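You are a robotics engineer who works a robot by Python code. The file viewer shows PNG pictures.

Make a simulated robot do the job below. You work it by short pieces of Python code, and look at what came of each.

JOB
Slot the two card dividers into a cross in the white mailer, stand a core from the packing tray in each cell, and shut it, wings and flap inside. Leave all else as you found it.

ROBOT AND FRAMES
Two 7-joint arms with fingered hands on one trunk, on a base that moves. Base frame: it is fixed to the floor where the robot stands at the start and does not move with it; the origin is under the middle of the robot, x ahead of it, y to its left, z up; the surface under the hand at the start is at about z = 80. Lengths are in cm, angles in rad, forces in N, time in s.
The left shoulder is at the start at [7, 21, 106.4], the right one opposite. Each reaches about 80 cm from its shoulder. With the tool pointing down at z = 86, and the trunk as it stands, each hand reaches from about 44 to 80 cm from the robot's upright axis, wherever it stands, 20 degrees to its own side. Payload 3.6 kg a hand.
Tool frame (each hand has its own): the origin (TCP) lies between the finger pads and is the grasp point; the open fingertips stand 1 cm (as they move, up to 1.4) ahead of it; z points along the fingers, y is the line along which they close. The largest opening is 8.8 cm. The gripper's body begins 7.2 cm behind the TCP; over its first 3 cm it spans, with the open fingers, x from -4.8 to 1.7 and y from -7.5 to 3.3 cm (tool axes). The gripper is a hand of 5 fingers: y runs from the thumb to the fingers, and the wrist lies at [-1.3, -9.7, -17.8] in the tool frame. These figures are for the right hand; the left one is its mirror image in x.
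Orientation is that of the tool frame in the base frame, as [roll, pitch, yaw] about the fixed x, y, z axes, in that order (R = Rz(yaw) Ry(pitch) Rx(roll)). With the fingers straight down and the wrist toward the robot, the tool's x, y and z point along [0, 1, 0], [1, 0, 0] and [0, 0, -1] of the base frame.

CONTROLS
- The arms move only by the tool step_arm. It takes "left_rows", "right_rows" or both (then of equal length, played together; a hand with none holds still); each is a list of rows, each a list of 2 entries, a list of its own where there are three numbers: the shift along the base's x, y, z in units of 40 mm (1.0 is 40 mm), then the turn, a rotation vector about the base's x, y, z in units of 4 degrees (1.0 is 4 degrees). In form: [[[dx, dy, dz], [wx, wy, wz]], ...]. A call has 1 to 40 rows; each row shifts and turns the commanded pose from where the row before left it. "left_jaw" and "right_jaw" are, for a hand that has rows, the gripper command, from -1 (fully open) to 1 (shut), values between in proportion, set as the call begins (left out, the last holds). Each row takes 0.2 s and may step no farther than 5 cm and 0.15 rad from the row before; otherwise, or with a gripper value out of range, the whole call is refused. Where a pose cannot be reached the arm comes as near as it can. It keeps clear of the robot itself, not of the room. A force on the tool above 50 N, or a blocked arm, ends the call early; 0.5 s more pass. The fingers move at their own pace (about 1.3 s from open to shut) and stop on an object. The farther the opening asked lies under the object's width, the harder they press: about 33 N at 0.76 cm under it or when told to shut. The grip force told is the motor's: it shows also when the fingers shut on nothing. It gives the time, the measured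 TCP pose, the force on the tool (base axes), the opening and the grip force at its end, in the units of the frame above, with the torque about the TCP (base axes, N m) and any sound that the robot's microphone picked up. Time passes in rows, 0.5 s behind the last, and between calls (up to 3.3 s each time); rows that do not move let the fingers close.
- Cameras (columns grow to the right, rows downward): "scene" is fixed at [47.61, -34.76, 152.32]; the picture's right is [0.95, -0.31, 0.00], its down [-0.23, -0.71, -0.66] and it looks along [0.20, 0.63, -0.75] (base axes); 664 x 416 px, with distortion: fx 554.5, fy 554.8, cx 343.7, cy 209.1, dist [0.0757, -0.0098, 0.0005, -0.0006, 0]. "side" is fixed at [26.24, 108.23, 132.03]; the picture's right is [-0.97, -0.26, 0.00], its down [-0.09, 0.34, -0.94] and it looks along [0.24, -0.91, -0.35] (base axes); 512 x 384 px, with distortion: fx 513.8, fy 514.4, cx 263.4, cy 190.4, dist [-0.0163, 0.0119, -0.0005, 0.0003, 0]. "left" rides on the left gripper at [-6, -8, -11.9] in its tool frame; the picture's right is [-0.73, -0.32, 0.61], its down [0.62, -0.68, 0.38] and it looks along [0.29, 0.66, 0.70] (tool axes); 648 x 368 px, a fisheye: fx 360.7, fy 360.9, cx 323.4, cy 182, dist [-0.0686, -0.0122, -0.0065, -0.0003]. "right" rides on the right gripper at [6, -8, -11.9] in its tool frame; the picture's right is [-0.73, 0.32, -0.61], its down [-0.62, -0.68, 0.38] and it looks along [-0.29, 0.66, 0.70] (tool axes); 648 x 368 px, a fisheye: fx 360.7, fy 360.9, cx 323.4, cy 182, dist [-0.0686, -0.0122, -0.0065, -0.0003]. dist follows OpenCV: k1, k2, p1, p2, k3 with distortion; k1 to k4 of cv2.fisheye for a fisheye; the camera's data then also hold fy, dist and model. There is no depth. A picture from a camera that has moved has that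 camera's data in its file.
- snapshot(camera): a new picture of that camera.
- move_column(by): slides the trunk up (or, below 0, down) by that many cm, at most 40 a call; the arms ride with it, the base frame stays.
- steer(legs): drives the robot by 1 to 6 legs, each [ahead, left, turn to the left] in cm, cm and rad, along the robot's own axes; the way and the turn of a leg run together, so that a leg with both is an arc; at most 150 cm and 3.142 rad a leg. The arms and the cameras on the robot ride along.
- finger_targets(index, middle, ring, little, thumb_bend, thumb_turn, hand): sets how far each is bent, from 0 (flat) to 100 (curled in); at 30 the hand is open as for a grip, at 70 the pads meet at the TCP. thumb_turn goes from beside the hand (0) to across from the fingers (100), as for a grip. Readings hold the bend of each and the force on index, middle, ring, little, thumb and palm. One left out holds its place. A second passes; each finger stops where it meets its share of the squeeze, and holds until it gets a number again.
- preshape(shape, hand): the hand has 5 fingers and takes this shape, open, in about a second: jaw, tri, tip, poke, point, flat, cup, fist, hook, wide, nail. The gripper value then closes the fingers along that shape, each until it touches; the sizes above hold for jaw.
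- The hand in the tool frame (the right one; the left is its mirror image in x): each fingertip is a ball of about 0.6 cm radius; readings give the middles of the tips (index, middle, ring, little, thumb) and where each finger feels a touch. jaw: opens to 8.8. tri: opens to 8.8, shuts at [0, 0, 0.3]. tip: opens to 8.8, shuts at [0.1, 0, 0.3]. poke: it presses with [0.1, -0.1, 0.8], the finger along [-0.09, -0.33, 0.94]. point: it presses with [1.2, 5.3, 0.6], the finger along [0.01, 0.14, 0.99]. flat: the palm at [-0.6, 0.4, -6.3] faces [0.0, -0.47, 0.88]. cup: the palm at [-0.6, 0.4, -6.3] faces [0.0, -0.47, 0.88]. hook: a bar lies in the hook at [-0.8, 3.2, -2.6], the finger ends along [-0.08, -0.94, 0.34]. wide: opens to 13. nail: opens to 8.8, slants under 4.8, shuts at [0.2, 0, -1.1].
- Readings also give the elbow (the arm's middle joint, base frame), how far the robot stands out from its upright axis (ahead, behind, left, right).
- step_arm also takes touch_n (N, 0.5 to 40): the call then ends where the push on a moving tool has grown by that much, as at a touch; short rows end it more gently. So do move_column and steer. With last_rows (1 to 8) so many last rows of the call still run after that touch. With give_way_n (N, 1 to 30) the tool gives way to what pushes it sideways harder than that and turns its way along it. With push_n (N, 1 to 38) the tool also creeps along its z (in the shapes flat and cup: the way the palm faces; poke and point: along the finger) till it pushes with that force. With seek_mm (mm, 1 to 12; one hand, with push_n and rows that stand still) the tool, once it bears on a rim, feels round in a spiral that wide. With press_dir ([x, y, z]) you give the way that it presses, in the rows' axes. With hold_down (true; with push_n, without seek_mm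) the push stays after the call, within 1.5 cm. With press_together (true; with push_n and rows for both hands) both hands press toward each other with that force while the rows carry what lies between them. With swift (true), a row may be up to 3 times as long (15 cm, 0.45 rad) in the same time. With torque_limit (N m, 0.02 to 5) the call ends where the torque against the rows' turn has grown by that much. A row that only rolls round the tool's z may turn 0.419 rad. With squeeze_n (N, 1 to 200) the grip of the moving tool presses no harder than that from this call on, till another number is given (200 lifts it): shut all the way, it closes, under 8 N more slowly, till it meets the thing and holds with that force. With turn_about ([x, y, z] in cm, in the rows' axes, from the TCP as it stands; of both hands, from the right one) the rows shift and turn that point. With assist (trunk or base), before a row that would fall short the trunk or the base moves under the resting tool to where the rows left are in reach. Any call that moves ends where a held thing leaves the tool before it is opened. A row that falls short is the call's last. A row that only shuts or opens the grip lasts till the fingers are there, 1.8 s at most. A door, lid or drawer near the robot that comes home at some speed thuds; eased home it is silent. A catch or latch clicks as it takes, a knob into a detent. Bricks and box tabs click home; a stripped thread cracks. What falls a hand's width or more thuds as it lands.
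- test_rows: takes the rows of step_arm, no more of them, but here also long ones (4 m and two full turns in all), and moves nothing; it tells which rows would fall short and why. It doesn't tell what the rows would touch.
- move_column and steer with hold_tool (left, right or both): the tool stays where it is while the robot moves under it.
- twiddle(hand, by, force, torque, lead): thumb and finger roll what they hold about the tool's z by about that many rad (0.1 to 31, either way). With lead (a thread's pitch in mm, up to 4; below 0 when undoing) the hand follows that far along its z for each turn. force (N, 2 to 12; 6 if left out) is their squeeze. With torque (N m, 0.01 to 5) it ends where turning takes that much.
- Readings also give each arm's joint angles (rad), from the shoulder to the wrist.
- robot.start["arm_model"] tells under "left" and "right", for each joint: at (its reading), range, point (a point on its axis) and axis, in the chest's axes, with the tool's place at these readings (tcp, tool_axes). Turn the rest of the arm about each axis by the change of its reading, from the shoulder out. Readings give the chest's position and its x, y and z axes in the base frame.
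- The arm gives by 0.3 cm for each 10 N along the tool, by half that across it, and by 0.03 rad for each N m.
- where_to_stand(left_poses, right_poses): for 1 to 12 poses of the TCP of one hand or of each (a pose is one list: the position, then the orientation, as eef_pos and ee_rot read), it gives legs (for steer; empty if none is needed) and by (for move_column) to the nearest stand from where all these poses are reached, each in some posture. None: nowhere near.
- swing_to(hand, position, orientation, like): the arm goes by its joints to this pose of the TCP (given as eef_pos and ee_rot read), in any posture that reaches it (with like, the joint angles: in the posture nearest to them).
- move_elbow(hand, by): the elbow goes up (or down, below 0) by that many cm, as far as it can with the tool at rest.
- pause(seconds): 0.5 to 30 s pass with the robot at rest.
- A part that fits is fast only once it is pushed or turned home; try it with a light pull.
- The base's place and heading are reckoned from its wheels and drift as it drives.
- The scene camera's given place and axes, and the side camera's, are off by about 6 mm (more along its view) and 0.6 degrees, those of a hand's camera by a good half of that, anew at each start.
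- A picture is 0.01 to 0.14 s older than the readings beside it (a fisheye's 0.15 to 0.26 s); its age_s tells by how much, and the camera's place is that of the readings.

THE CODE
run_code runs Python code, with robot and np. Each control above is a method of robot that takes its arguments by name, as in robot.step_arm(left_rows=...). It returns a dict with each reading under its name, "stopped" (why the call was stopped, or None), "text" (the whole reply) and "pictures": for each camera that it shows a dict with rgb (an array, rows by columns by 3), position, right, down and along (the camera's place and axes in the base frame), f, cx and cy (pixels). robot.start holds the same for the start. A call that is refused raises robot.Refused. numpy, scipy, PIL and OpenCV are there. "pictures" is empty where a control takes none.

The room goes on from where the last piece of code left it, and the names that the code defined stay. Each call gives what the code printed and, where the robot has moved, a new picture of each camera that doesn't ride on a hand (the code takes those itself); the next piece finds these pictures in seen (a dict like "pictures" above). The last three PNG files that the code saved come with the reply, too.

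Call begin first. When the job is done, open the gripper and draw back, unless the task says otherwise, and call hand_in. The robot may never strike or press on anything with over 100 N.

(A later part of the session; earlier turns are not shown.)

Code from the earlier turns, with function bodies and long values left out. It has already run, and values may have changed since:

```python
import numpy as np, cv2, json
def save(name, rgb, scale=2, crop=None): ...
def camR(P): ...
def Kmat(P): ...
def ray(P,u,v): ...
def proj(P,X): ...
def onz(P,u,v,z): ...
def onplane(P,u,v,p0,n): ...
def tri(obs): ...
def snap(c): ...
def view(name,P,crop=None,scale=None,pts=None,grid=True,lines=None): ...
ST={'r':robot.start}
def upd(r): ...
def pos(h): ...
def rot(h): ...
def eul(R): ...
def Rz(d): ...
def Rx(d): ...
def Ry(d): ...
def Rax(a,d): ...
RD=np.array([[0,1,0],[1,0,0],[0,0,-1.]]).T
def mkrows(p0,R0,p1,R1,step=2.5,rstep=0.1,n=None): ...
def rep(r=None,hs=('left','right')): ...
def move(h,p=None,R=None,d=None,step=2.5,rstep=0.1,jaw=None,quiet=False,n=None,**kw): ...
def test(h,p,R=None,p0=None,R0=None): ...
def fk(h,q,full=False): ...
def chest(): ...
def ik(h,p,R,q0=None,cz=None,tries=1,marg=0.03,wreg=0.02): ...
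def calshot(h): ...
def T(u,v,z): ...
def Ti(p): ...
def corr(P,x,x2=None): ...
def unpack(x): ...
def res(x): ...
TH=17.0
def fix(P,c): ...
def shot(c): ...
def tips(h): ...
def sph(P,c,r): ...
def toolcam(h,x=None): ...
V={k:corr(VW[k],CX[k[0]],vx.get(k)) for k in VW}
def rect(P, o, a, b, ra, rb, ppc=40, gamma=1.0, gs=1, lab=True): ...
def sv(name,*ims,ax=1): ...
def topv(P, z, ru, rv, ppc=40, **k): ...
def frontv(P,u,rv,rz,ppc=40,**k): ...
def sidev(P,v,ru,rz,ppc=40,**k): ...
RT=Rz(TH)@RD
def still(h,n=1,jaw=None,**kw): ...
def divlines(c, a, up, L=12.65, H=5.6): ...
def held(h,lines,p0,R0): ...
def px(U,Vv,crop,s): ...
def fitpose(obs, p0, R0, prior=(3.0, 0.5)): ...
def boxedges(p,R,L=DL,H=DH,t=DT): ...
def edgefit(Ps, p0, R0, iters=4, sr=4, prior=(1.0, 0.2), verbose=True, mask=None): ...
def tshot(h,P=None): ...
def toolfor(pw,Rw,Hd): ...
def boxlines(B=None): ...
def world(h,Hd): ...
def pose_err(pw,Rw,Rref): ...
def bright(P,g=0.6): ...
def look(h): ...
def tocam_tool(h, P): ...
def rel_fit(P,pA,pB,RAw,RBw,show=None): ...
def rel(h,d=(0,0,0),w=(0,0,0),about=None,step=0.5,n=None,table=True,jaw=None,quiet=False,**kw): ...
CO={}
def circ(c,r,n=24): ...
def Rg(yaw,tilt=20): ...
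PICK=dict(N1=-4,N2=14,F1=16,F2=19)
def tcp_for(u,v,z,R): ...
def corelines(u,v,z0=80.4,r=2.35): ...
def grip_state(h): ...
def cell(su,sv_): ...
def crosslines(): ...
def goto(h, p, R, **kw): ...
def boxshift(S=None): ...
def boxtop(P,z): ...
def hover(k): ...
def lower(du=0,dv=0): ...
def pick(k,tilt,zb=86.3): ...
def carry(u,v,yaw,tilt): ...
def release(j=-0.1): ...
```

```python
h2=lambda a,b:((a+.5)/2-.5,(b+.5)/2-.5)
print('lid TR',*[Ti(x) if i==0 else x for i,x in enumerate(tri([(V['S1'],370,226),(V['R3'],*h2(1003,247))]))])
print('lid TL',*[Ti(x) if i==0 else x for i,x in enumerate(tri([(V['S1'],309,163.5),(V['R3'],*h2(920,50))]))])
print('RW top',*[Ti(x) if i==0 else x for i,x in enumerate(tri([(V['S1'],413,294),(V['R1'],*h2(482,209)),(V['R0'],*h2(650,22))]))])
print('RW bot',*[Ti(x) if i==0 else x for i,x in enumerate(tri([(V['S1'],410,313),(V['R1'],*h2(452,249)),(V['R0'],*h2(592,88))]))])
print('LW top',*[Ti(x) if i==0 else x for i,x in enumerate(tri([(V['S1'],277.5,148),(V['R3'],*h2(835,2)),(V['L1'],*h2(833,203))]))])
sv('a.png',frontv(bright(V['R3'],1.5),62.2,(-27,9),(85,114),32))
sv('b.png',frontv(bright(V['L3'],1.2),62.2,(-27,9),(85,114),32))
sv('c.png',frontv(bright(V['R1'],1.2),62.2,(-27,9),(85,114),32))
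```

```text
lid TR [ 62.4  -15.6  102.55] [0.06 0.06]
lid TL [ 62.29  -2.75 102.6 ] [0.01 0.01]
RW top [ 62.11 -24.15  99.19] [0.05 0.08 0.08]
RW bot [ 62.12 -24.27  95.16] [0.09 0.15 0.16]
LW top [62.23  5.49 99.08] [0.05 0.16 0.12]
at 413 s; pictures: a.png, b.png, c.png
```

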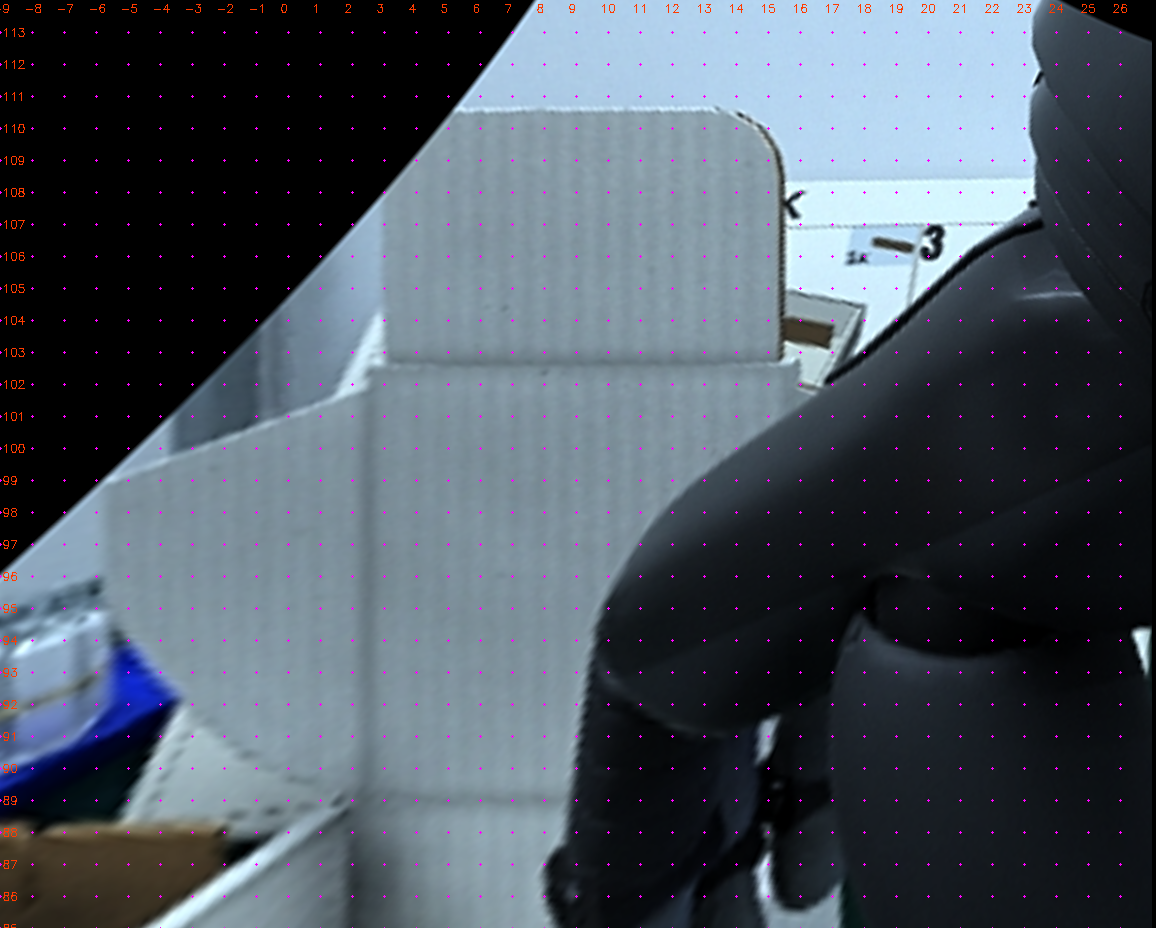

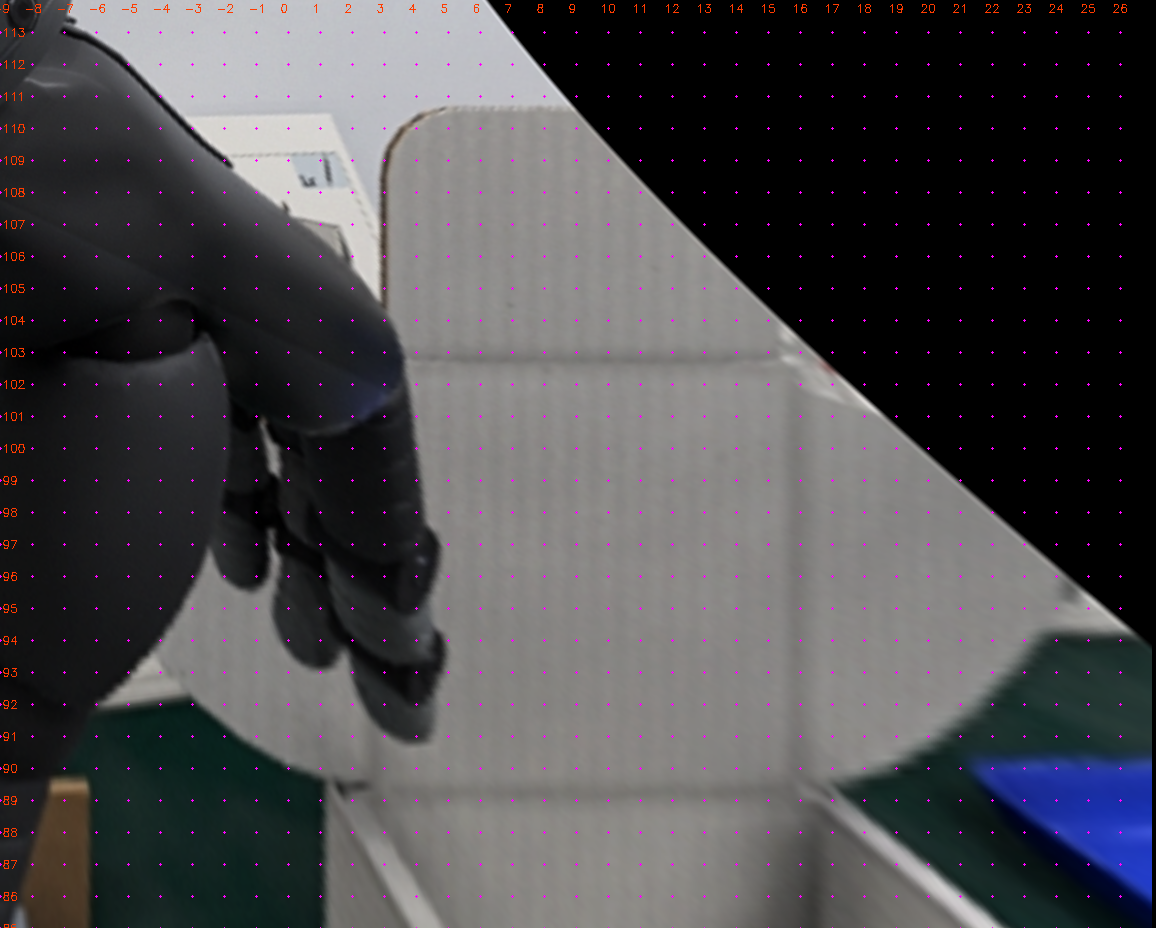

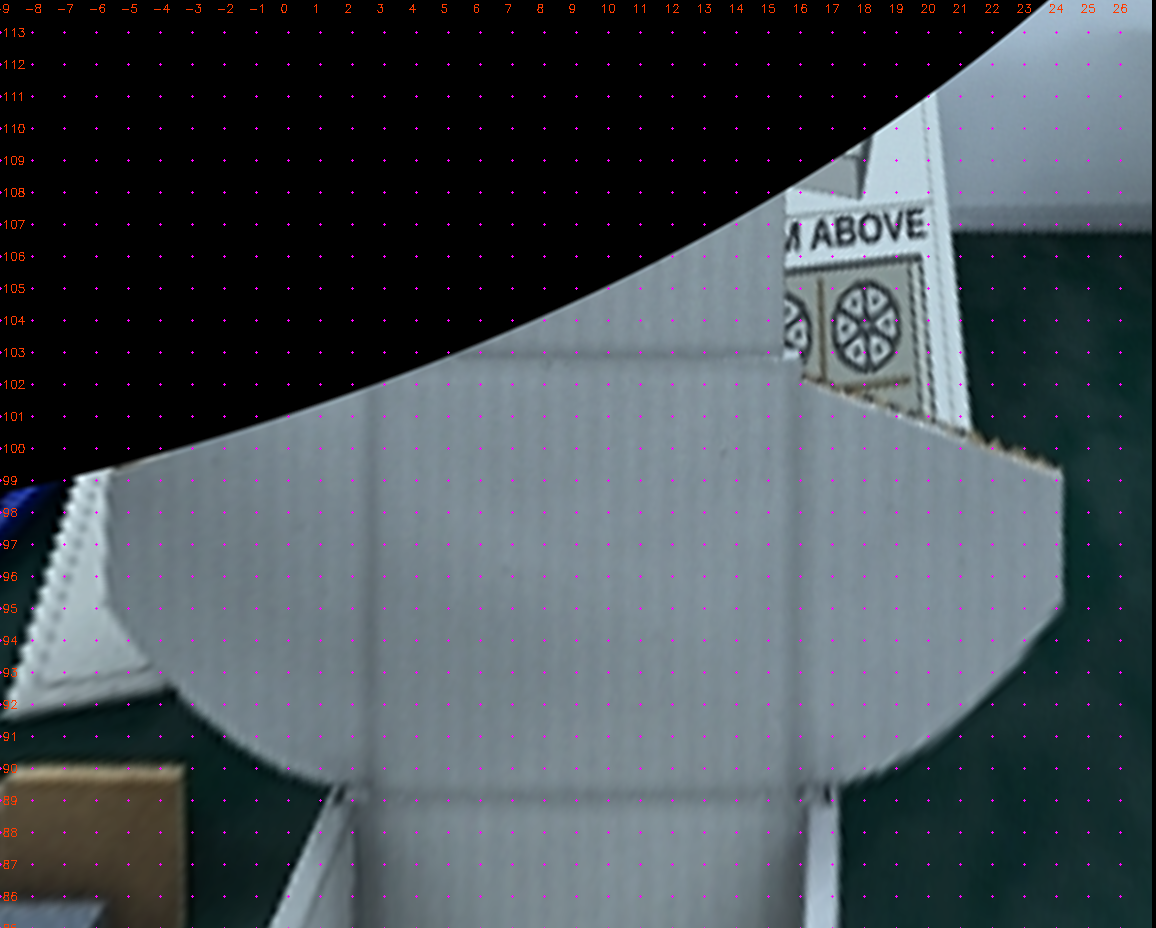

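```python
LID=dict(u=62.35,z=89.25,v=-9.35,hw=6.6,L=13.45,F=7.9,du=0,dv=0,yaw=0)
WO=[(0,.15),(1.3,.25),(2.7,.7),(4.4,1.7),(6.1,3.2),(7.5,4.7),(8.35,5.9),(8.35,9.9),(0,12.8)]
def Bx(p):  # box frame (table coords as first measured) to table coords, allowing for a shifted box
    c=np.array([55.35,-9.35,0]); return Rz(LID['yaw'])@(np.array(p,float)-c)+c+np.array([LID['du'],LID['dv'],0])
def lidax(phi):
    f=np.radians(phi); return np.array([-np.sin(f),0,np.cos(f)]),np.array([-np.cos(f),0,-np.sin(f)])  # along lid, inward normal
def lidpt(phi,s,v=0,out=0):
    e,n=lidax(phi); return Bx(np.array([LID['u'],LID['v']+v,LID['z']])+e*s-n*out)
def wingpt(phi,al,side,w,s,out=0):
    e,n=lidax(phi); a=np.radians(al); y=np.array([0,side,0.]); d=y*np.cos(a)+n*np.sin(a); o=y*np.sin(a)-n*np.cos(a)
    return Bx(np.array([LID['u'],LID['v']+side*LID['hw'],LID['z']])+e*s+d*w+o*out)
def flappt(phi,be,t,v=0,out=0):
    e,n=lidax(phi); e2,n2=lidax(phi+be)
    return Bx(np.array([LID['u'],LID['v']+v,LID['z']])+e*LID['L']+e2*t-n2*out)
def lidlines(phi,aL,aR,be):
    out=[]
    def poly(q): q=[T(*x) for x in q]; out.extend(zip(q[:-1],q[1:]))
    poly([lidpt(phi,s,v) for s,v in((0,-6.6),(0,6.6),(13.45,6.6),(13.45,-6.6),(0,-6.6))])
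    if aL is not None: poly([wingpt(phi,aL,1,w,s) for w,s in WO])
    if aR is not None: poly([wingpt(phi,aR,-1,w,s) for w,s in WO])
    if be is not None: poly([flappt(phi,be,t,v) for t,v in((0,6.2),(5.7,6.2),(7.25,5.55),(7.9,4),(7.9,-4),(7.25,-5.55),(5.7,-6.2),(0,-6.2))])
    return out
move('left',T(56,14,103),RT,quiet=True)
r=upd(robot.preshape(shape='point',hand='left')); print(r['left_fingertips'],r['left_bend'])
upd(robot.preshape(shape='point',hand='right'))
move('right',T(46,-27,101),Rz(35)@RT,quiet=True)
Pr=look('right'); S=shot('scene'); D=shot('side')
view('a.png',S,(170,20,430,400),lines=lidlines(0,0,0,0),grid=False)
view('b.png',Pr,lines=lidlines(0,0,0,0),grid=False)
Rl=rot('left'); pl=pos('left')
sv('c.png',rect(bright(D,.6),pl,Rl[:,1],-Rl[:,2],(-12,8),(-2,16),45))
```

```text
[[-1.21, 5.49, -0.1], [0.79, -0.71, -4.31], [2.19, -0.91, -4.74], [3.23, -0.94, -5.11], [-1.56, 2.86, -2.33]] [27.0, 96.0, 96.0, 96.0, 100.0, 61.0]
at 420 s; pictures: scene, side, a.png, b.png, c.png
```

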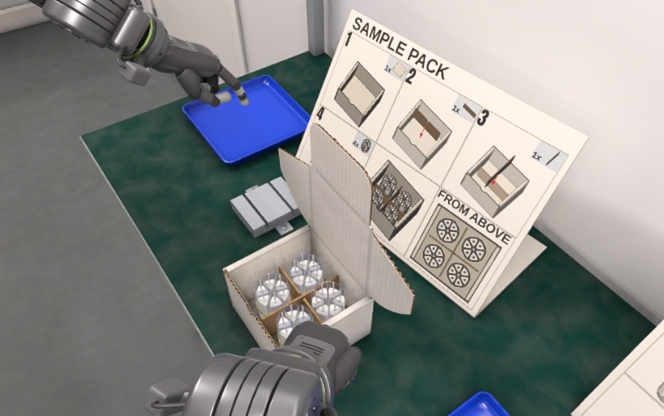

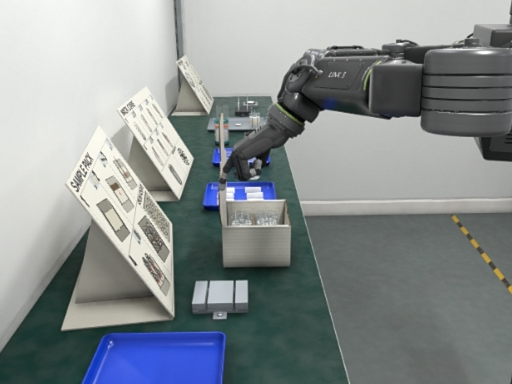

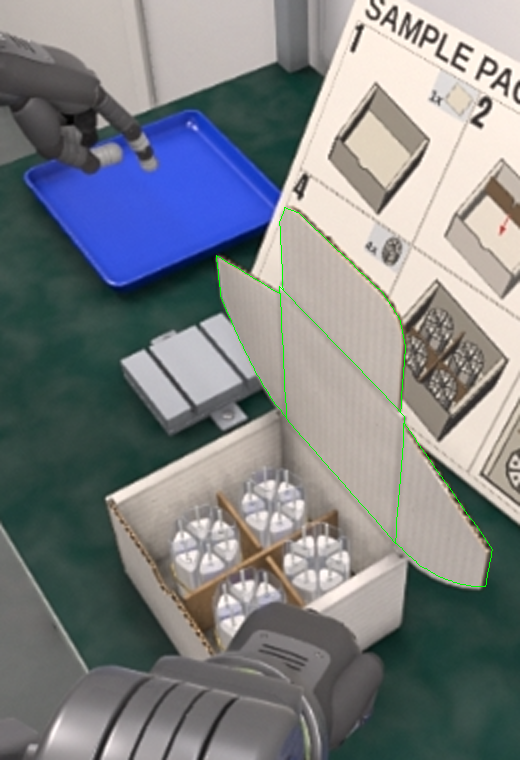

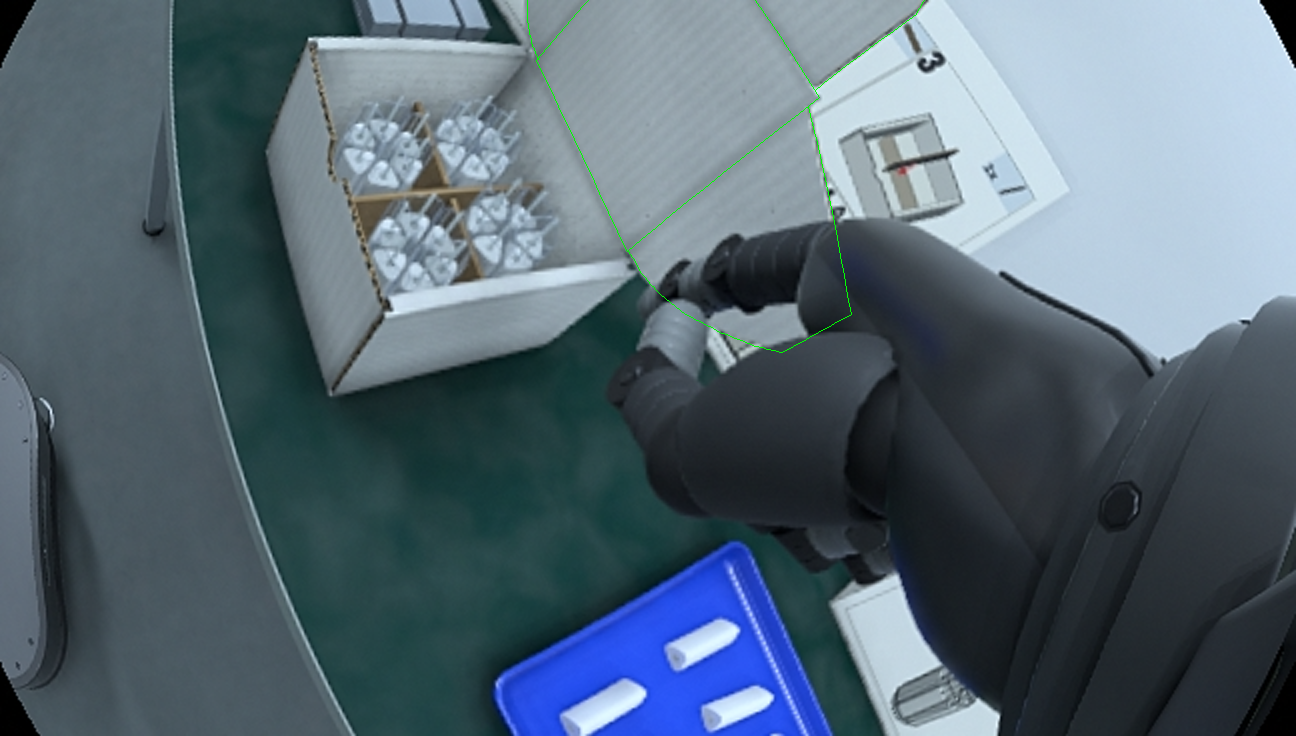

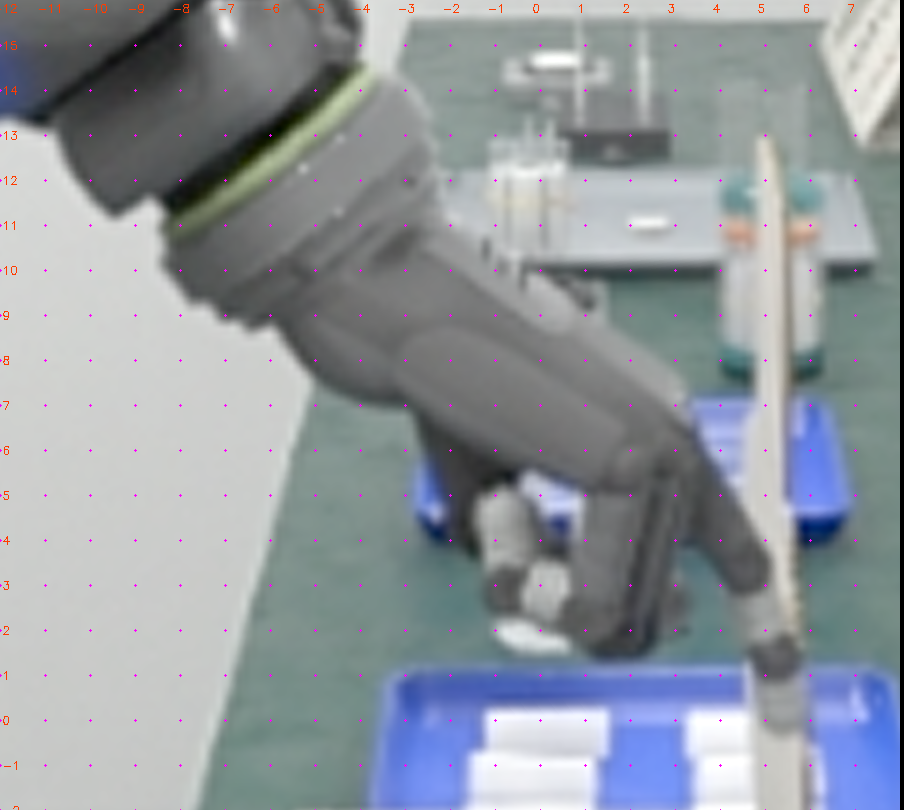

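```python
upd(robot.preshape(shape='tip',hand='left')); still('left',1,-1)
upd(robot.preshape(shape='tip',hand='right')); still('right',1,-1)
print(ST['r']['left_fingertips'],ST['r']['right_fingertips'])
RSL=Rz(TH)@Rx(-80)@RD; RSR=Rz(TH)@Rx(80)@RD
IDX={'left':np.array(ST['r']['left_fingertips'][0]),'right':np.array(ST['r']['right_fingertips'][0])}
def tcp_idx(h,p,R): return T(*p)-R@IDX[h]
q=np.array(ST['r']['left_joint angles'])
for p in [(64,12,96.5),(63.3,3.75,96.5),(58,2.5,96.5),(55.9,-2,96.5),(56.5,-5.3,96.5)]:
    e,q,el,_=ik('left',tcp_idx('left',p,RSL),RSL,q0=q); print(p,round(e,2),q,el)
q=np.array(ST['r']['right_joint angles'])
for p in [(64,-30,96.5),(63.3,-22.5,96.5),(58,-21,96.5),(55.9,-16.7,96.5),(56.5,-13.4,96.5)]:
    e,q,el,_=ik('right',tcp_idx('right',p,RSR),RSR,q0=q); print(p,round(e,2),q,el)
print(test('left',tcp_idx('left',(64,13,98),RSL),RSL))
move('left',tcp_idx('left',(62,15,100),RSL),RSL)
move('left',tcp_idx('left',(63.8,9,96.5),RSL),RSL,quiet=True)
move('left',tcp_idx('left',(63.8,3.75,96.5),RSL),RSL,step=1,touch_n=3)
P=look('left'); view('a.png',P,lines=lidlines(0,0,0,0),grid=False)
view('b.png',shot('side'),(160,90,340,280),grid=False)
```

```text
[[-0.01, 4.95, 0.2], [0.76, -0.39, -3.95], [2.03, -0.56, -4.68], [3.09, -0.63, -5.17], [0.03, -5.02, 0.15]] [[-0.01, 4.9, 0.19], [-0.73, -0.3, -4.04], [-1.96, -0.56, -4.68], [-2.91, -0.61, -5.25], [0.02, -5.01, 0.13]]
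(64, 12, 96.5) 0.0 [ 0.72  1.31 -1.31  1.67  0.76  0.44  1.93] [ 14.58  50.07 113.78]
(63.3, 3.75, 96.5) 0.0 [ 0.62  1.15 -1.13  1.76  1.06  0.22  1.52] [ 16.68  48.1  109.81]
(58, 2.5, 96.5) 0.0 [ 0.17  1.1  -0.67  1.96  1.45  0.09  0.97] [ 11.91  47.65 106.26]
(55.9, -2, 96.5) 0.0 [ 0.66  1.14 -1.31  2.03  2.04  0.37  0.48] [ 17.12  47.8  109.49]
(56.5, -5.3, 96.5) 0.0 [ 0.82  1.05 -1.46  2.    2.17  0.44  0.37] [ 20.26  46.25 109.18]
(64, -30, 96.5) 0.01 [ 0.99  0.29 -0.54  0.43  2.1  -1.25 -0.28] [ 33.42 -28.19 106.88]
(63.3, -22.5, 96.5) 0.0 [ 0.78  0.31 -0.55  0.91  2.02 -1.   -0.05] [ 29.67 -28.9  101.74]
(58, -21, 96.5) 0.0 [ 0.58  0.43 -0.53  1.29  1.95 -0.91  0.1 ] [ 24.71 -32.42  98.6 ]
(55.9, -16.7, 96.5) 0.0 [ 0.49  0.43 -0.55  1.47  1.84 -0.81  0.21] [ 22.63 -32.25  97.04]
(56.5, -13.4, 96.5) 0.0 [ 0.5   0.38 -0.6   1.48  1.78 -0.75  0.26] [ 23.11 -30.79  96.71]
every row is in reach
left fingertips at the last pose, as now bent (base frame): [[57.3, 31.2, 97.9], [51.1, 33.8, 97.9], [50.5, 34.6, 96.6], [50.2, 35.2, 95.9], [47.8, 28.4, 97.9]]
move left: err 0.37 cm 3.5 deg
t 430.0 stopped: None
  left p [49.75, 31.26, 100.04] rot [-3.079, 1.339, 1.944] F [-0.1, 0.2, 0.6] open 8.24 gf 0.0 ff [0.0, 0.0, 0.0, 0.0, 0.1, 0.1]
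     q [2.353, 1.7, -2.574, 1.97, 2.875, -0.264, -0.087] elbow [6.98, 51.67, 108.72]
move left: err 7.37 cm 2.3 deg
t 430.6 stopped: None
  left p [49.77, 31.29, 99.96] rot [3.132, 1.357, 1.861] F [-0.8, -0.8, 1.2] open 8.24 gf 0.1 ff [0.1, 0.0, 0.1, 0.0, 0.0, 0.0]
     q [2.36, 1.703, -2.545, 1.967, 2.848, -0.29, -0.044] elbow [6.63, 51.82, 107.05]
move left: err 11.77 cm 2.3 deg
t 431.8 stopped: None
  left p [49.97, 31.0, 99.92] rot [3.141, 1.357, 1.869] F [0.5, 0.7, 0.2] open 8.24 gf 0.0 ff [0.0, 0.0, 0.0, 0.0, 0.1, 0.0]
     q [2.368, 1.698, -2.557, 1.974, 2.859, -0.279, -0.052] elbow [7.07, 51.81, 106.97]
at 432 s; pictures: scene, side, a.png, b.png
```

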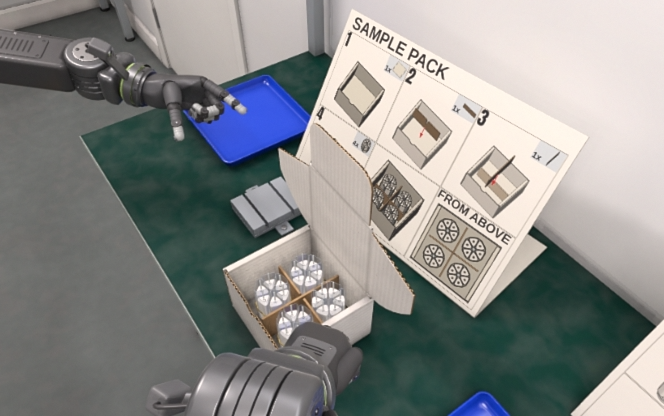

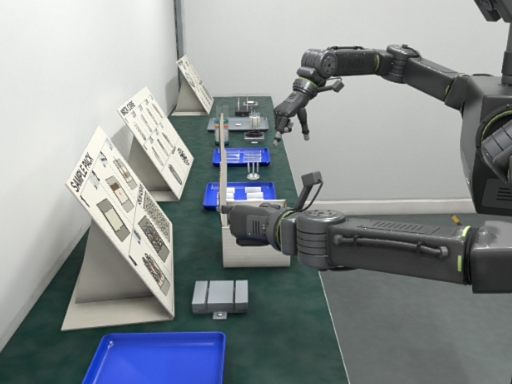

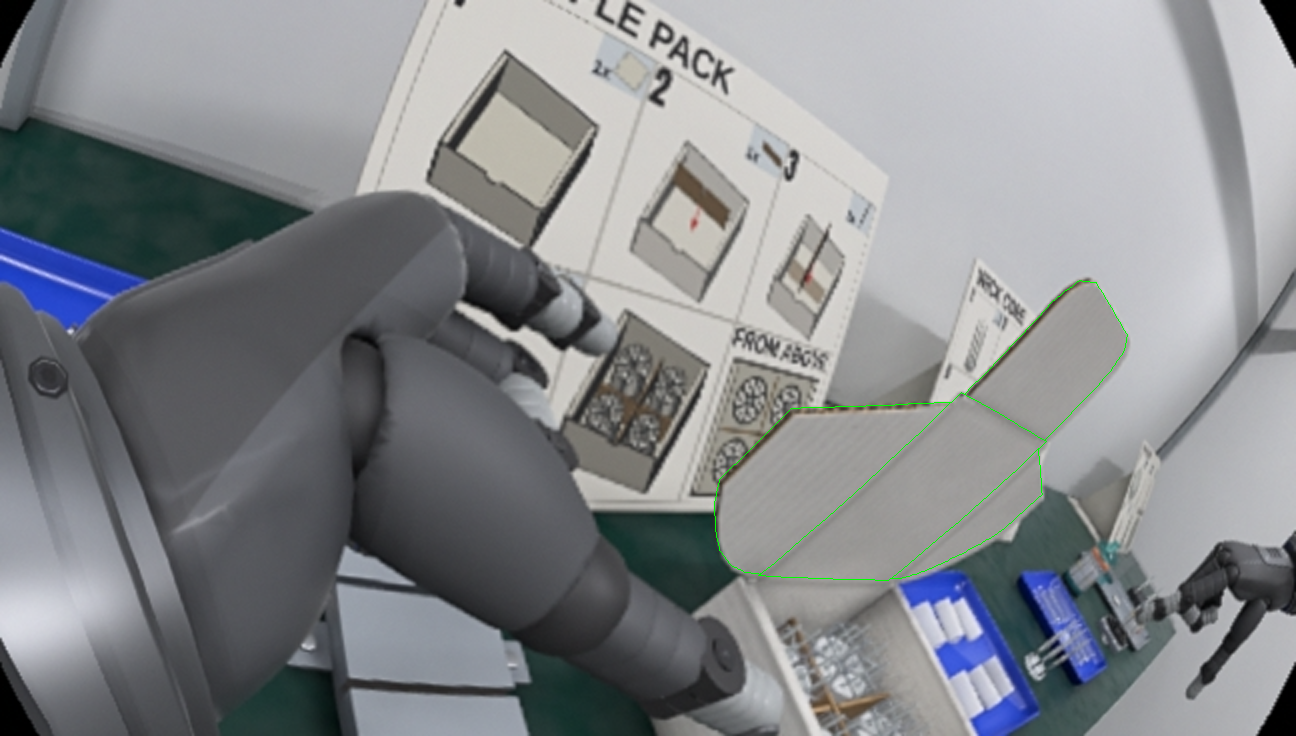

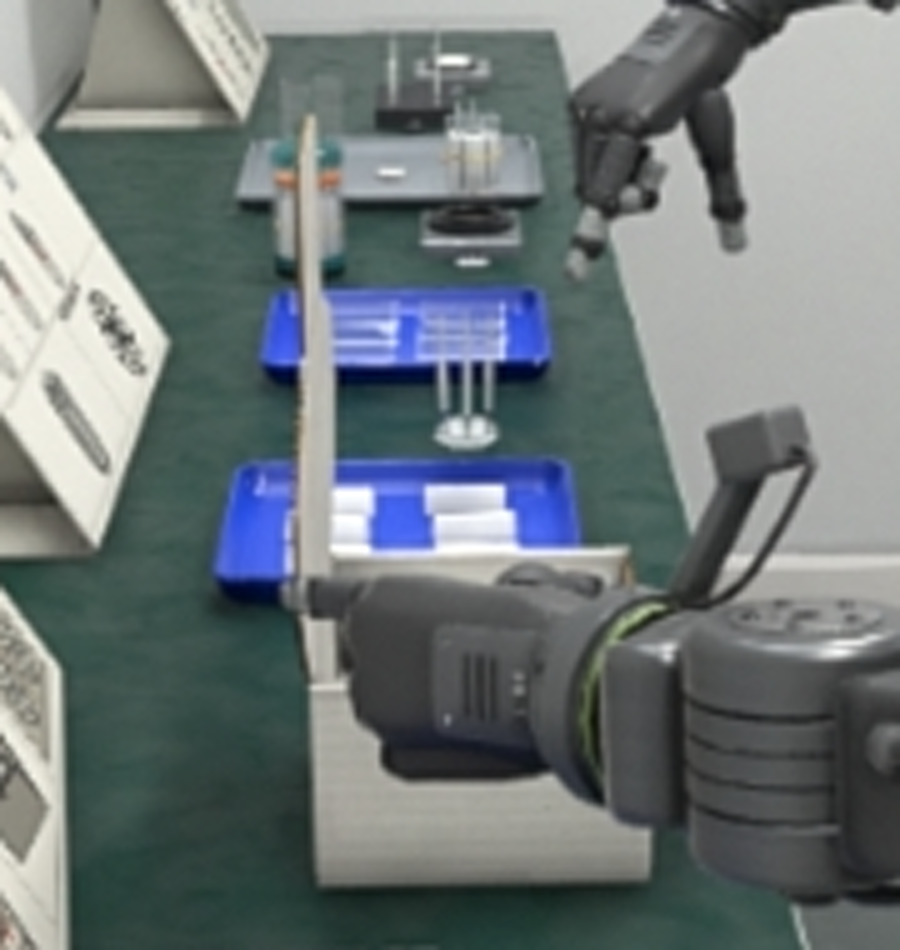

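```python
r=still('left',1); print(r['text'])
```

```text
clock: 432.7
left_eef_pos: [49.9, 30.94, 99.96]
left_ee_rot: [3.141, 1.357, 1.869]
left_force: [-0.5, 0.9, 0.4]
left_mean force: [-0.65, -0.03, 0.08]
left_wrist_torque: [0.02, -0.02, 0.02]
left_opening: 8.24
left_grip_force: 0.0
left_shape: tip
left_bend: [31.0, 93.0, 95.0, 96.0, 30.0, 97.0]
left_finger forces: [0.0, 0.0, 0.0, 0.0, 0.1, 0.0]
left_fingertips: [[-0.01, 4.95, 0.2], [0.76, -0.39, -3.95], [2.03, -0.56, -4.68], [3.09, -0.63, -5.17], [0.03, -5.02, 0.15]]
left_joint angles: [2.358, 1.7, -2.545, 1.977, 2.848, -0.279, -0.042]
left_elbow: [7.07, 51.81, 106.97]
right_eef_pos: [52.11, -12.34, 100.99]
right_ee_rot: [3.139, -0.004, 2.477]
right_force: [0.1, -0.2, 0.3]
right_mean force: [0.17, -0.05, -0.06]
right_wrist_torque: [0.0, 0.02, 0.02]
right_opening: 8.82
right_grip_force: 0.1
right_shape: tip
right_bend: [30.0, 93.0, 95.0, 97.0, 33.0, 97.0]
right_finger forces: [0.0, 0.0, 0.0, 0.0, 0.0, 0.0]
right_fingertips: [[-0.01, 4.9, 0.19], [-0.73, -0.3, -4.04], [-1.96, -0.56, -4.68], [-2.91, -0.61, -5.25], [0.02, -5.01, 0.13]]
right_joint angles: [1.894, 0.885, -1.716, 1.85, 1.758, -0.969, 0.061]
right_elbow: [27.7, -43.04, 116.82]
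left joints allow a turn about the tool's z of: [0.0, 0.0]
trunk travel left (down, up): [-64.0, 30.0]
robot x, y, heading: [-0.02, 0.01, -0.003]
stands out: [57.3, 26.7, 58.1, 49.7]
chest position: [0.23, 0.12, 110.49]
chest axes: [[1.0, 0.0, -0.0022], [0.0, 1.0, -0.0007], [0.0022, 0.0007, 1.0]]
at 433 s; pictures: scene, side
```

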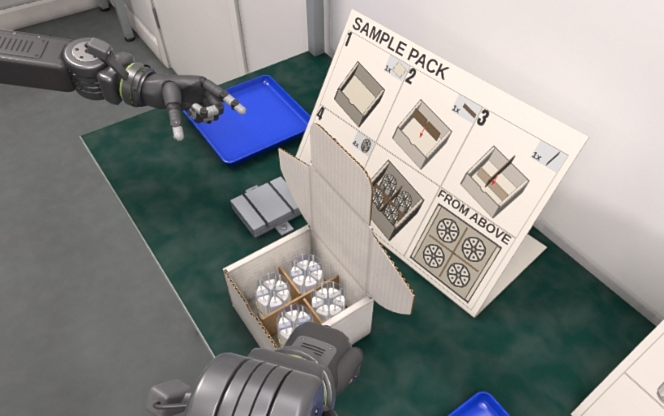

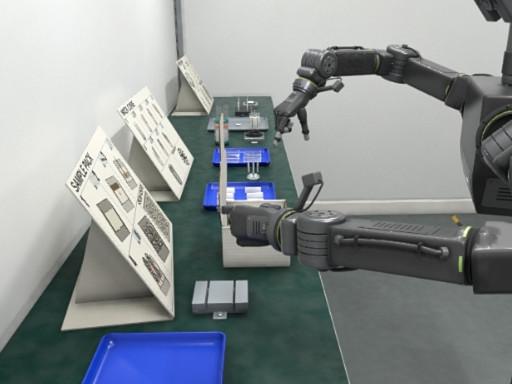

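```python
def RS(h,roll,yaw=0,pitch=0):
    s=1 if h=='left' else -1
    return Rz(TH)@Rz(s*yaw)@Ry(pitch)@Rx(-s*roll)@RD
def mir(h,p): return (p[0],p[1] if h=='left' else -18.7-p[1],p[2])
for roll,yaw in((45,0),(35,0),(50,15)):
  for h in('left','right'):
    q=np.array([1.,.9,-1.2,1.7,1.2,-.7,.6]); R=RS(h,roll,yaw)
    for p in [(63.3,3.75,96.5),(55.9,-2,96.5),(56.5,-5.3,96.5),(52,-2,91)]:
        e,q,el,_=ik(h,tcp_idx(h,mir(h,p),R),R,q0=q,cz=117); print(roll,yaw,h,p,round(e,2),q,el)
```

```text
45 0 left (63.3, 3.75, 96.5) 0.0 [ 0.78  1.17 -0.92  2.01  0.9  -0.69  1.49] [ 18.08  48.44 108.22]
45 0 left (55.9, -2, 96.5) 0.0 [ 0.79  1.1  -1.01  2.27  0.57 -0.9   1.84] [ 19.53  47.27 106.73]
45 0 left (56.5, -5.3, 96.5) 0.0 [ 0.91  0.99 -1.13  2.22  0.53 -0.95  1.9 ] [ 22.74  45.33 106.4 ]
45 0 left (52, -2, 91) 0.0 [ 0.35  0.99 -0.76  2.33  0.36 -0.92  1.77] [ 15.27  45.69 100.43]
45 0 right (63.3, 3.75, 96.5) 0.0 [ 1.14  0.57 -1.12  1.31  1.65 -0.79  0.44] [ 32.17 -35.43 106.75]
45 0 right (55.9, -2, 96.5) 0.0 [ 1.1   0.72 -1.22  1.77  1.35 -0.69  0.9 ] [ 29.54 -39.24 106.69]
45 0 right (56.5, -5.3, 96.5) 0.0 [ 1.12  0.65 -1.26  1.76  1.24 -0.69  1.02] [ 30.92 -37.28 106.54]
45 0 right (52, -2, 91) 0.0 [ 0.89  0.78 -1.15  1.86  1.2  -0.64  0.9 ] [ 26.07 -40.66 102.97]
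35 0 left (63.3, 3.75, 96.5) 0.0 [ 1.1   1.17 -1.23  2.03  0.88 -0.83  1.53] [ 20.37  48.23 111.3 ]
35 0 left (55.9, -2, 96.5) 0.0 [ 1.23  1.08 -1.43  2.27  0.63 -1.02  1.91] [ 23.03  46.85 111.77]
35 0 left (56.5, -5.3, 96.5) 0.0 [ 1.31  0.97 -1.51  2.21  0.62 -1.05  1.97] [ 26.21  44.65 112.15]
35 0 left (52, -2, 91) 0.0 [ 0.87  1.06 -1.27  2.34  0.38 -1.06  1.94] [ 20.85  46.46 106.41]
35 0 right (63.3, 3.75, 96.5) 0.0 [ 1.27  0.59 -1.29  1.37  1.52 -0.79  0.57] [ 33.06 -35.63 109.68]
35 0 right (55.9, -2, 96.5) 0.0 [ 1.26  0.71 -1.38  1.8   1.21 -0.76  1.03] [ 31.08 -38.81 109.92]
35 0 right (56.5, -5.3, 96.5) 0.0 [ 1.28  0.63 -1.41  1.79  1.14 -0.77  1.14] [ 32.54 -36.66 109.97]
35 0 right (52, -2, 91) 0.0 [ 1.05  0.77 -1.31  1.91  1.03 -0.74  1.07] [ 28.04 -40.41 105.71]
50 15 left (63.3, 3.75, 96.5) 0.0 [ 0.55  1.03 -0.7   2.12  0.48 -0.91  1.88] [ 17.97  46.41 103.34]
50 15 left (55.9, -2, 96.5) 0.0 [ 0.66  0.95 -0.94  2.34  0.25 -1.17  2.14] [ 20.45  44.63 102.41]
50 15 left (56.5, -5.3, 96.5) 0.0 [ 0.78  0.85 -1.06  2.27  0.23 -1.22  2.18] [ 23.64  42.43 102.33]
50 15 left (52, -2, 91) 0.0 [ 0.14  0.72 -0.61  2.37  0.03 -1.14  1.86] [12.77 39.97 93.37]
50 15 right (63.3, 3.75, 96.5) 0.0 [ 1.06  0.62 -1.12  1.53  1.21 -0.64  1.04] [ 30.64 -36.79 105.23]
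50 15 right (55.9, -2, 96.5) 0.0 [ 0.97  0.71 -1.14  1.92  0.83 -0.73  1.48] [ 28.24 -38.97 103.85]
50 15 right (56.5, -5.3, 96.5) 0.0 [ 0.99  0.62 -1.18  1.91  0.74 -0.77  1.57] [ 29.68 -36.68 103.34]
50 15 right (52, -2, 91) 0.0 [ 0.69  0.73 -1.02  2.    0.69 -0.71  1.42] [ 23.7  -39.64  99.1 ]
at 433 s; pictures: none, as the robot has not moved
```

```python
R45=RS('left',45)
r=move('left',T(54,19,103),RS('left',40)); print(r['text'].split('clock')[0], r['chest position'])
r=upd(robot.move_column(by=6)); print(r['chest position'])
r=upd(robot.move_elbow(hand='left',by=-8)); rep(r); print(r['chest position'])
```

```text
move left: err 0.06 cm 0.1 deg
t 435.4 stopped: None
  left p [46.03, 33.96, 103.0] rot [-3.141, 0.698, 1.867] F [0.1, 0.2, 0.4] open 8.24 gf 0.1 ff [0.0, 0.0, 0.0, 0.1, 0.0, 0.0]
     q [1.951, 1.71, -1.728, 2.117, 1.632, -0.873, 0.96] elbow [5.9, 51.8, 109.58]
 [0.23, 0.12, 110.49]
[0.19, 0.08, 116.32]
t 438.5 stopped: None
  left p [46.18, 34.02, 109.04] rot [-3.141, 0.698, 1.867] F [0.3, -0.1, 0.4] open 8.24 gf 0.0 ff [0.0, 0.1, 0.0, 0.1, 0.0, 0.0]
     q [2.918, 1.852, -2.541, 2.117, 1.506, -1.11, 0.958] elbow [7.62, 51.04, 109.35]
  right p [51.96, -12.53, 107.01] rot [3.139, -0.004, 2.477] F [1.1, 0.8, 0.6] open 8.82 gf 0.0 ff [0.1, 0.0, 0.0, 0.0, 0.1, 0.1]
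     q [1.885, 0.888, -1.71, 1.855, 1.751, -0.969, 0.063] elbow [27.84, -43.02, 122.9]
[0.26, 0.1, 116.57]
at 438 s; pictures: scene, side
```

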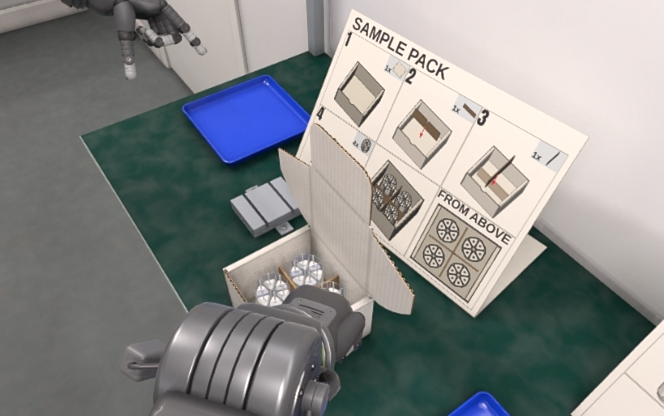

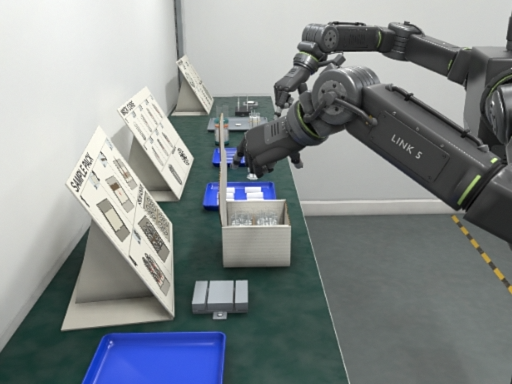

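```python
pt=T(54,17,107); e,qt,el,_=ik('left',pt,R45,q0=np.array([.8,1.2,-.9,2,.9,-.7,1.5])); print(e,qt,el)
q0=np.array(ST['r']['left_joint angles']); c,C=chest()
for t in np.linspace(0,1,7):
    P_,R_,pts=fk('left',q0+(qt-q0)*t,True); print(Ti(c+C@P_),Ti(c+C@pts[3]))
```

```text
0.0007065509685305551 [ 1.    1.73 -0.99  2.14  1.69 -0.57  0.99] [  5.84  51.73 119.24]
[ 53.82  19.06 109.04] [ 22.37  46.47 109.28]
[ 53.72  20.63 108.47] [ 20.39  47.37 110.66]
[ 53.69  21.51 108.21] [ 19.09  47.99 112.53]
[ 53.75  21.54 108.1 ] [ 18.55  48.31 114.6 ]
[ 53.88  20.7  107.94] [ 18.74  48.34 116.56]
[ 54.    19.11 107.59] [ 19.53  48.13 118.16]
[ 54.  17. 107.] [ 20.71  47.77 119.24]
at 438 s; pictures: none, as the robot has not moved
```

```python
pt=T(56,14,102); e,qt,el,_=ik('left',pt,R45,q0=np.array([.6,1.2,-.7,2,.9,-.7,1.5])); print(e,qt,el)
r=upd(robot.swing_to(hand='left',position=list(pt),orientation=eul(R45),like=[0.6,1.4,-0.7,2.05,1.3,-0.55,1.2])); rep(r,('left',)); print(r['chest position'])
def safe(h,p,R,**kw):
    t=test(h,p,R)
    if not t.startswith('every row'): print(t); raise RuntimeError('not in reach')
    r=move(h,p,R,quiet=True,**kw)
    if np.linalg.norm(pos(h)-p)>0.8: raise RuntimeError('fell short: '+r['text'][:300])
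    return r
safe('left',tcp_idx('left',(63.8,9,98),R45),R45)
safe('left',tcp_idx('left',(63.8,3.75,96.3),R45),R45,step=1,touch_n=3)
move('right',(47,-22,102),Rz(45)@RD,quiet=True)
P=look('left'); view('a.png',P,lines=lidlines(0,0,0,0),grid=False); rep(); print(ST['r']['chest position'])
```

```text
0.0006125825722802006 [ 0.48  1.58 -0.59  2.1   1.42 -0.51  1.16] [  9.71  51.75 116.65]
t 442.4 stopped: None
  left p [49.43, 29.75, 101.98] rot [-3.141, 0.783, 1.872] F [-0.5, 0.3, -0.1] open 8.24 gf 0.0 ff [0.0, 0.0, 0.0, 0.0, 0.1, 0.0]
     q [1.447, 1.583, -1.555, 2.11, 1.388, -0.513, 1.183] elbow [9.53, 51.76, 116.73]
[0.25, 0.02, 116.98]
t 449.3 stopped: None
  left p [55.26, 20.95, 96.45] rot [-3.139, 0.79, 1.871] F [-0.5, 0.0, -0.1] open 8.24 gf 0.1 ff [0.2, 0.0, 0.0, 0.0, 0.0, 0.1]
     q [1.286, 1.234, -1.525, 1.997, 0.845, -0.524, 1.702] elbow [19.63, 49.01, 113.42]
  right p [46.94, -21.88, 102.06] rot [-3.14, 0.003, 2.361] F [-0.6, 0.0, -0.1] open 8.82 gf 0.0 ff [0.0, 0.1, 0.0, 0.0, 0.0, 0.0]
     q [1.806, 1.255, -1.74, 2.1, 1.62, -0.935, 0.061] elbow [19.26, -49.51, 119.02]
[0.3, 0.08, 116.97]
at 449 s; pictures: scene, side, a.png
```

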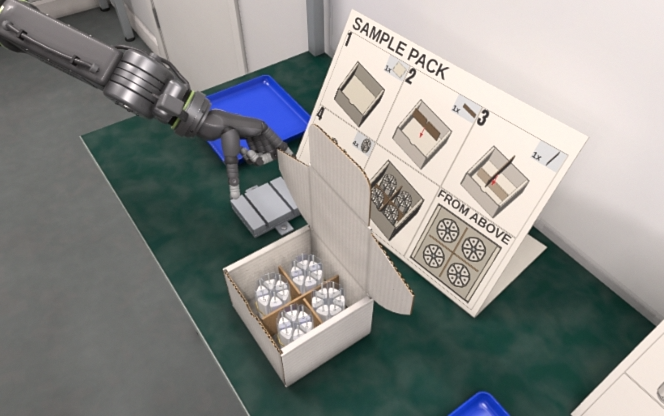

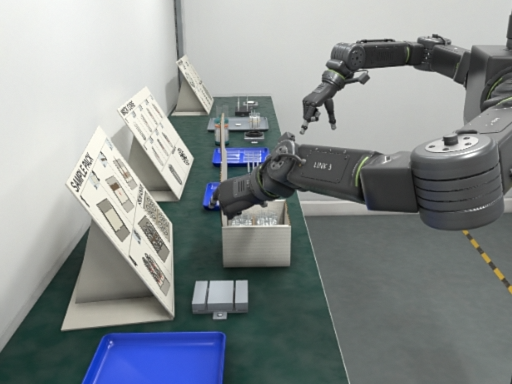

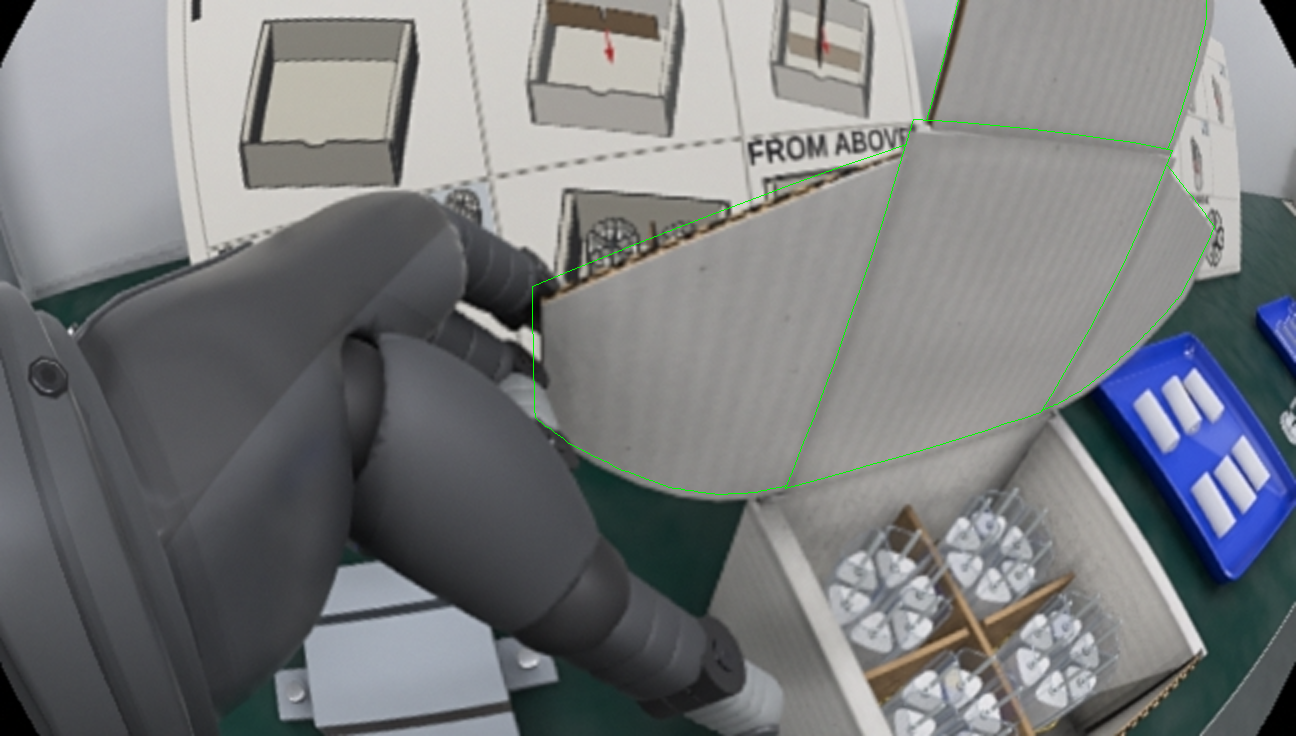

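```python
def path(paths,check=True,**kw):
    # paths: {hand:[(p,R),...]} absolute tool poses, one row each
    a={}
    for h,L in paths.items():
        p0,R0=pos(h),rot(h); rows=[]
        for p,R in L:
            rows+=mkrows(p0,R0,p,R,n=1); p0,R0=np.array(p),R
        a[h+'_rows']=rows
    if check:
        t=robot.test_rows(**a)['text']
        if not t.startswith('every row'): print(t); raise RuntimeError('reach')
    r=upd(robot.step_arm(**a,**kw))
    for h,L in paths.items(): print(h,'idx',Ti(tips(h)[0]),'err %.2f'%np.linalg.norm(pos(h)-L[-1][0]),'F',Ti(r[h+'_force']),'ff',r[h+'_finger forces'])
    if r['stopped']: print('STOP',r['stopped'])
    for k in r:
        if 'sound' in k: print(k,r[k])
    return r
def wing_arc(h,a0,a1,R,phi=0,w=6.5,s=7.0,da=3):
    side=1 if h=='left' else -1
    n=max(1,int(abs(a1-a0)/da)); return [(tcp_idx(h,wingpt(phi,a,side,w,s,0.75),R),R) for a in np.linspace(a0,a1,n+1)]
path({'left':wing_arc('left',0,45,R45)},touch_n=4)
r=still('left',5); print(Ti(r['left_mean force']),r['left_finger forces'],r.get('left_touch'))
P=shot('left'); S=shot('scene'); boxshift(S)
view('a.png',P,lines=lidlines(0,45,0,0),grid=False)
view('b.png',S,(200,100,430,400),lines=lidlines(0,45,0,0),grid=False)
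```

```text
left idx [57.57  2.22 95.95] err 0.20 F [-0.38  1.16 -0.7 ] ff [0.6, 0.7, 0.0, 0.1, 0.0, 0.0]
[ 0.23  0.96 -0.04] [0.1, 1.0, 0.0, 0.0, 0.0, 0.0] [None, [0.54, 2.72, -2.09], None, None, None]
box shift [('FRb', 0.75, array([-0.86, -1.41])), ('BRb', 0.99, array([-0.67, -0.7 ])), ('FLb', 0.77, array([-2.39, -0.8 ]))]
at 456 s; pictures: scene, side, a.png, b.png
```

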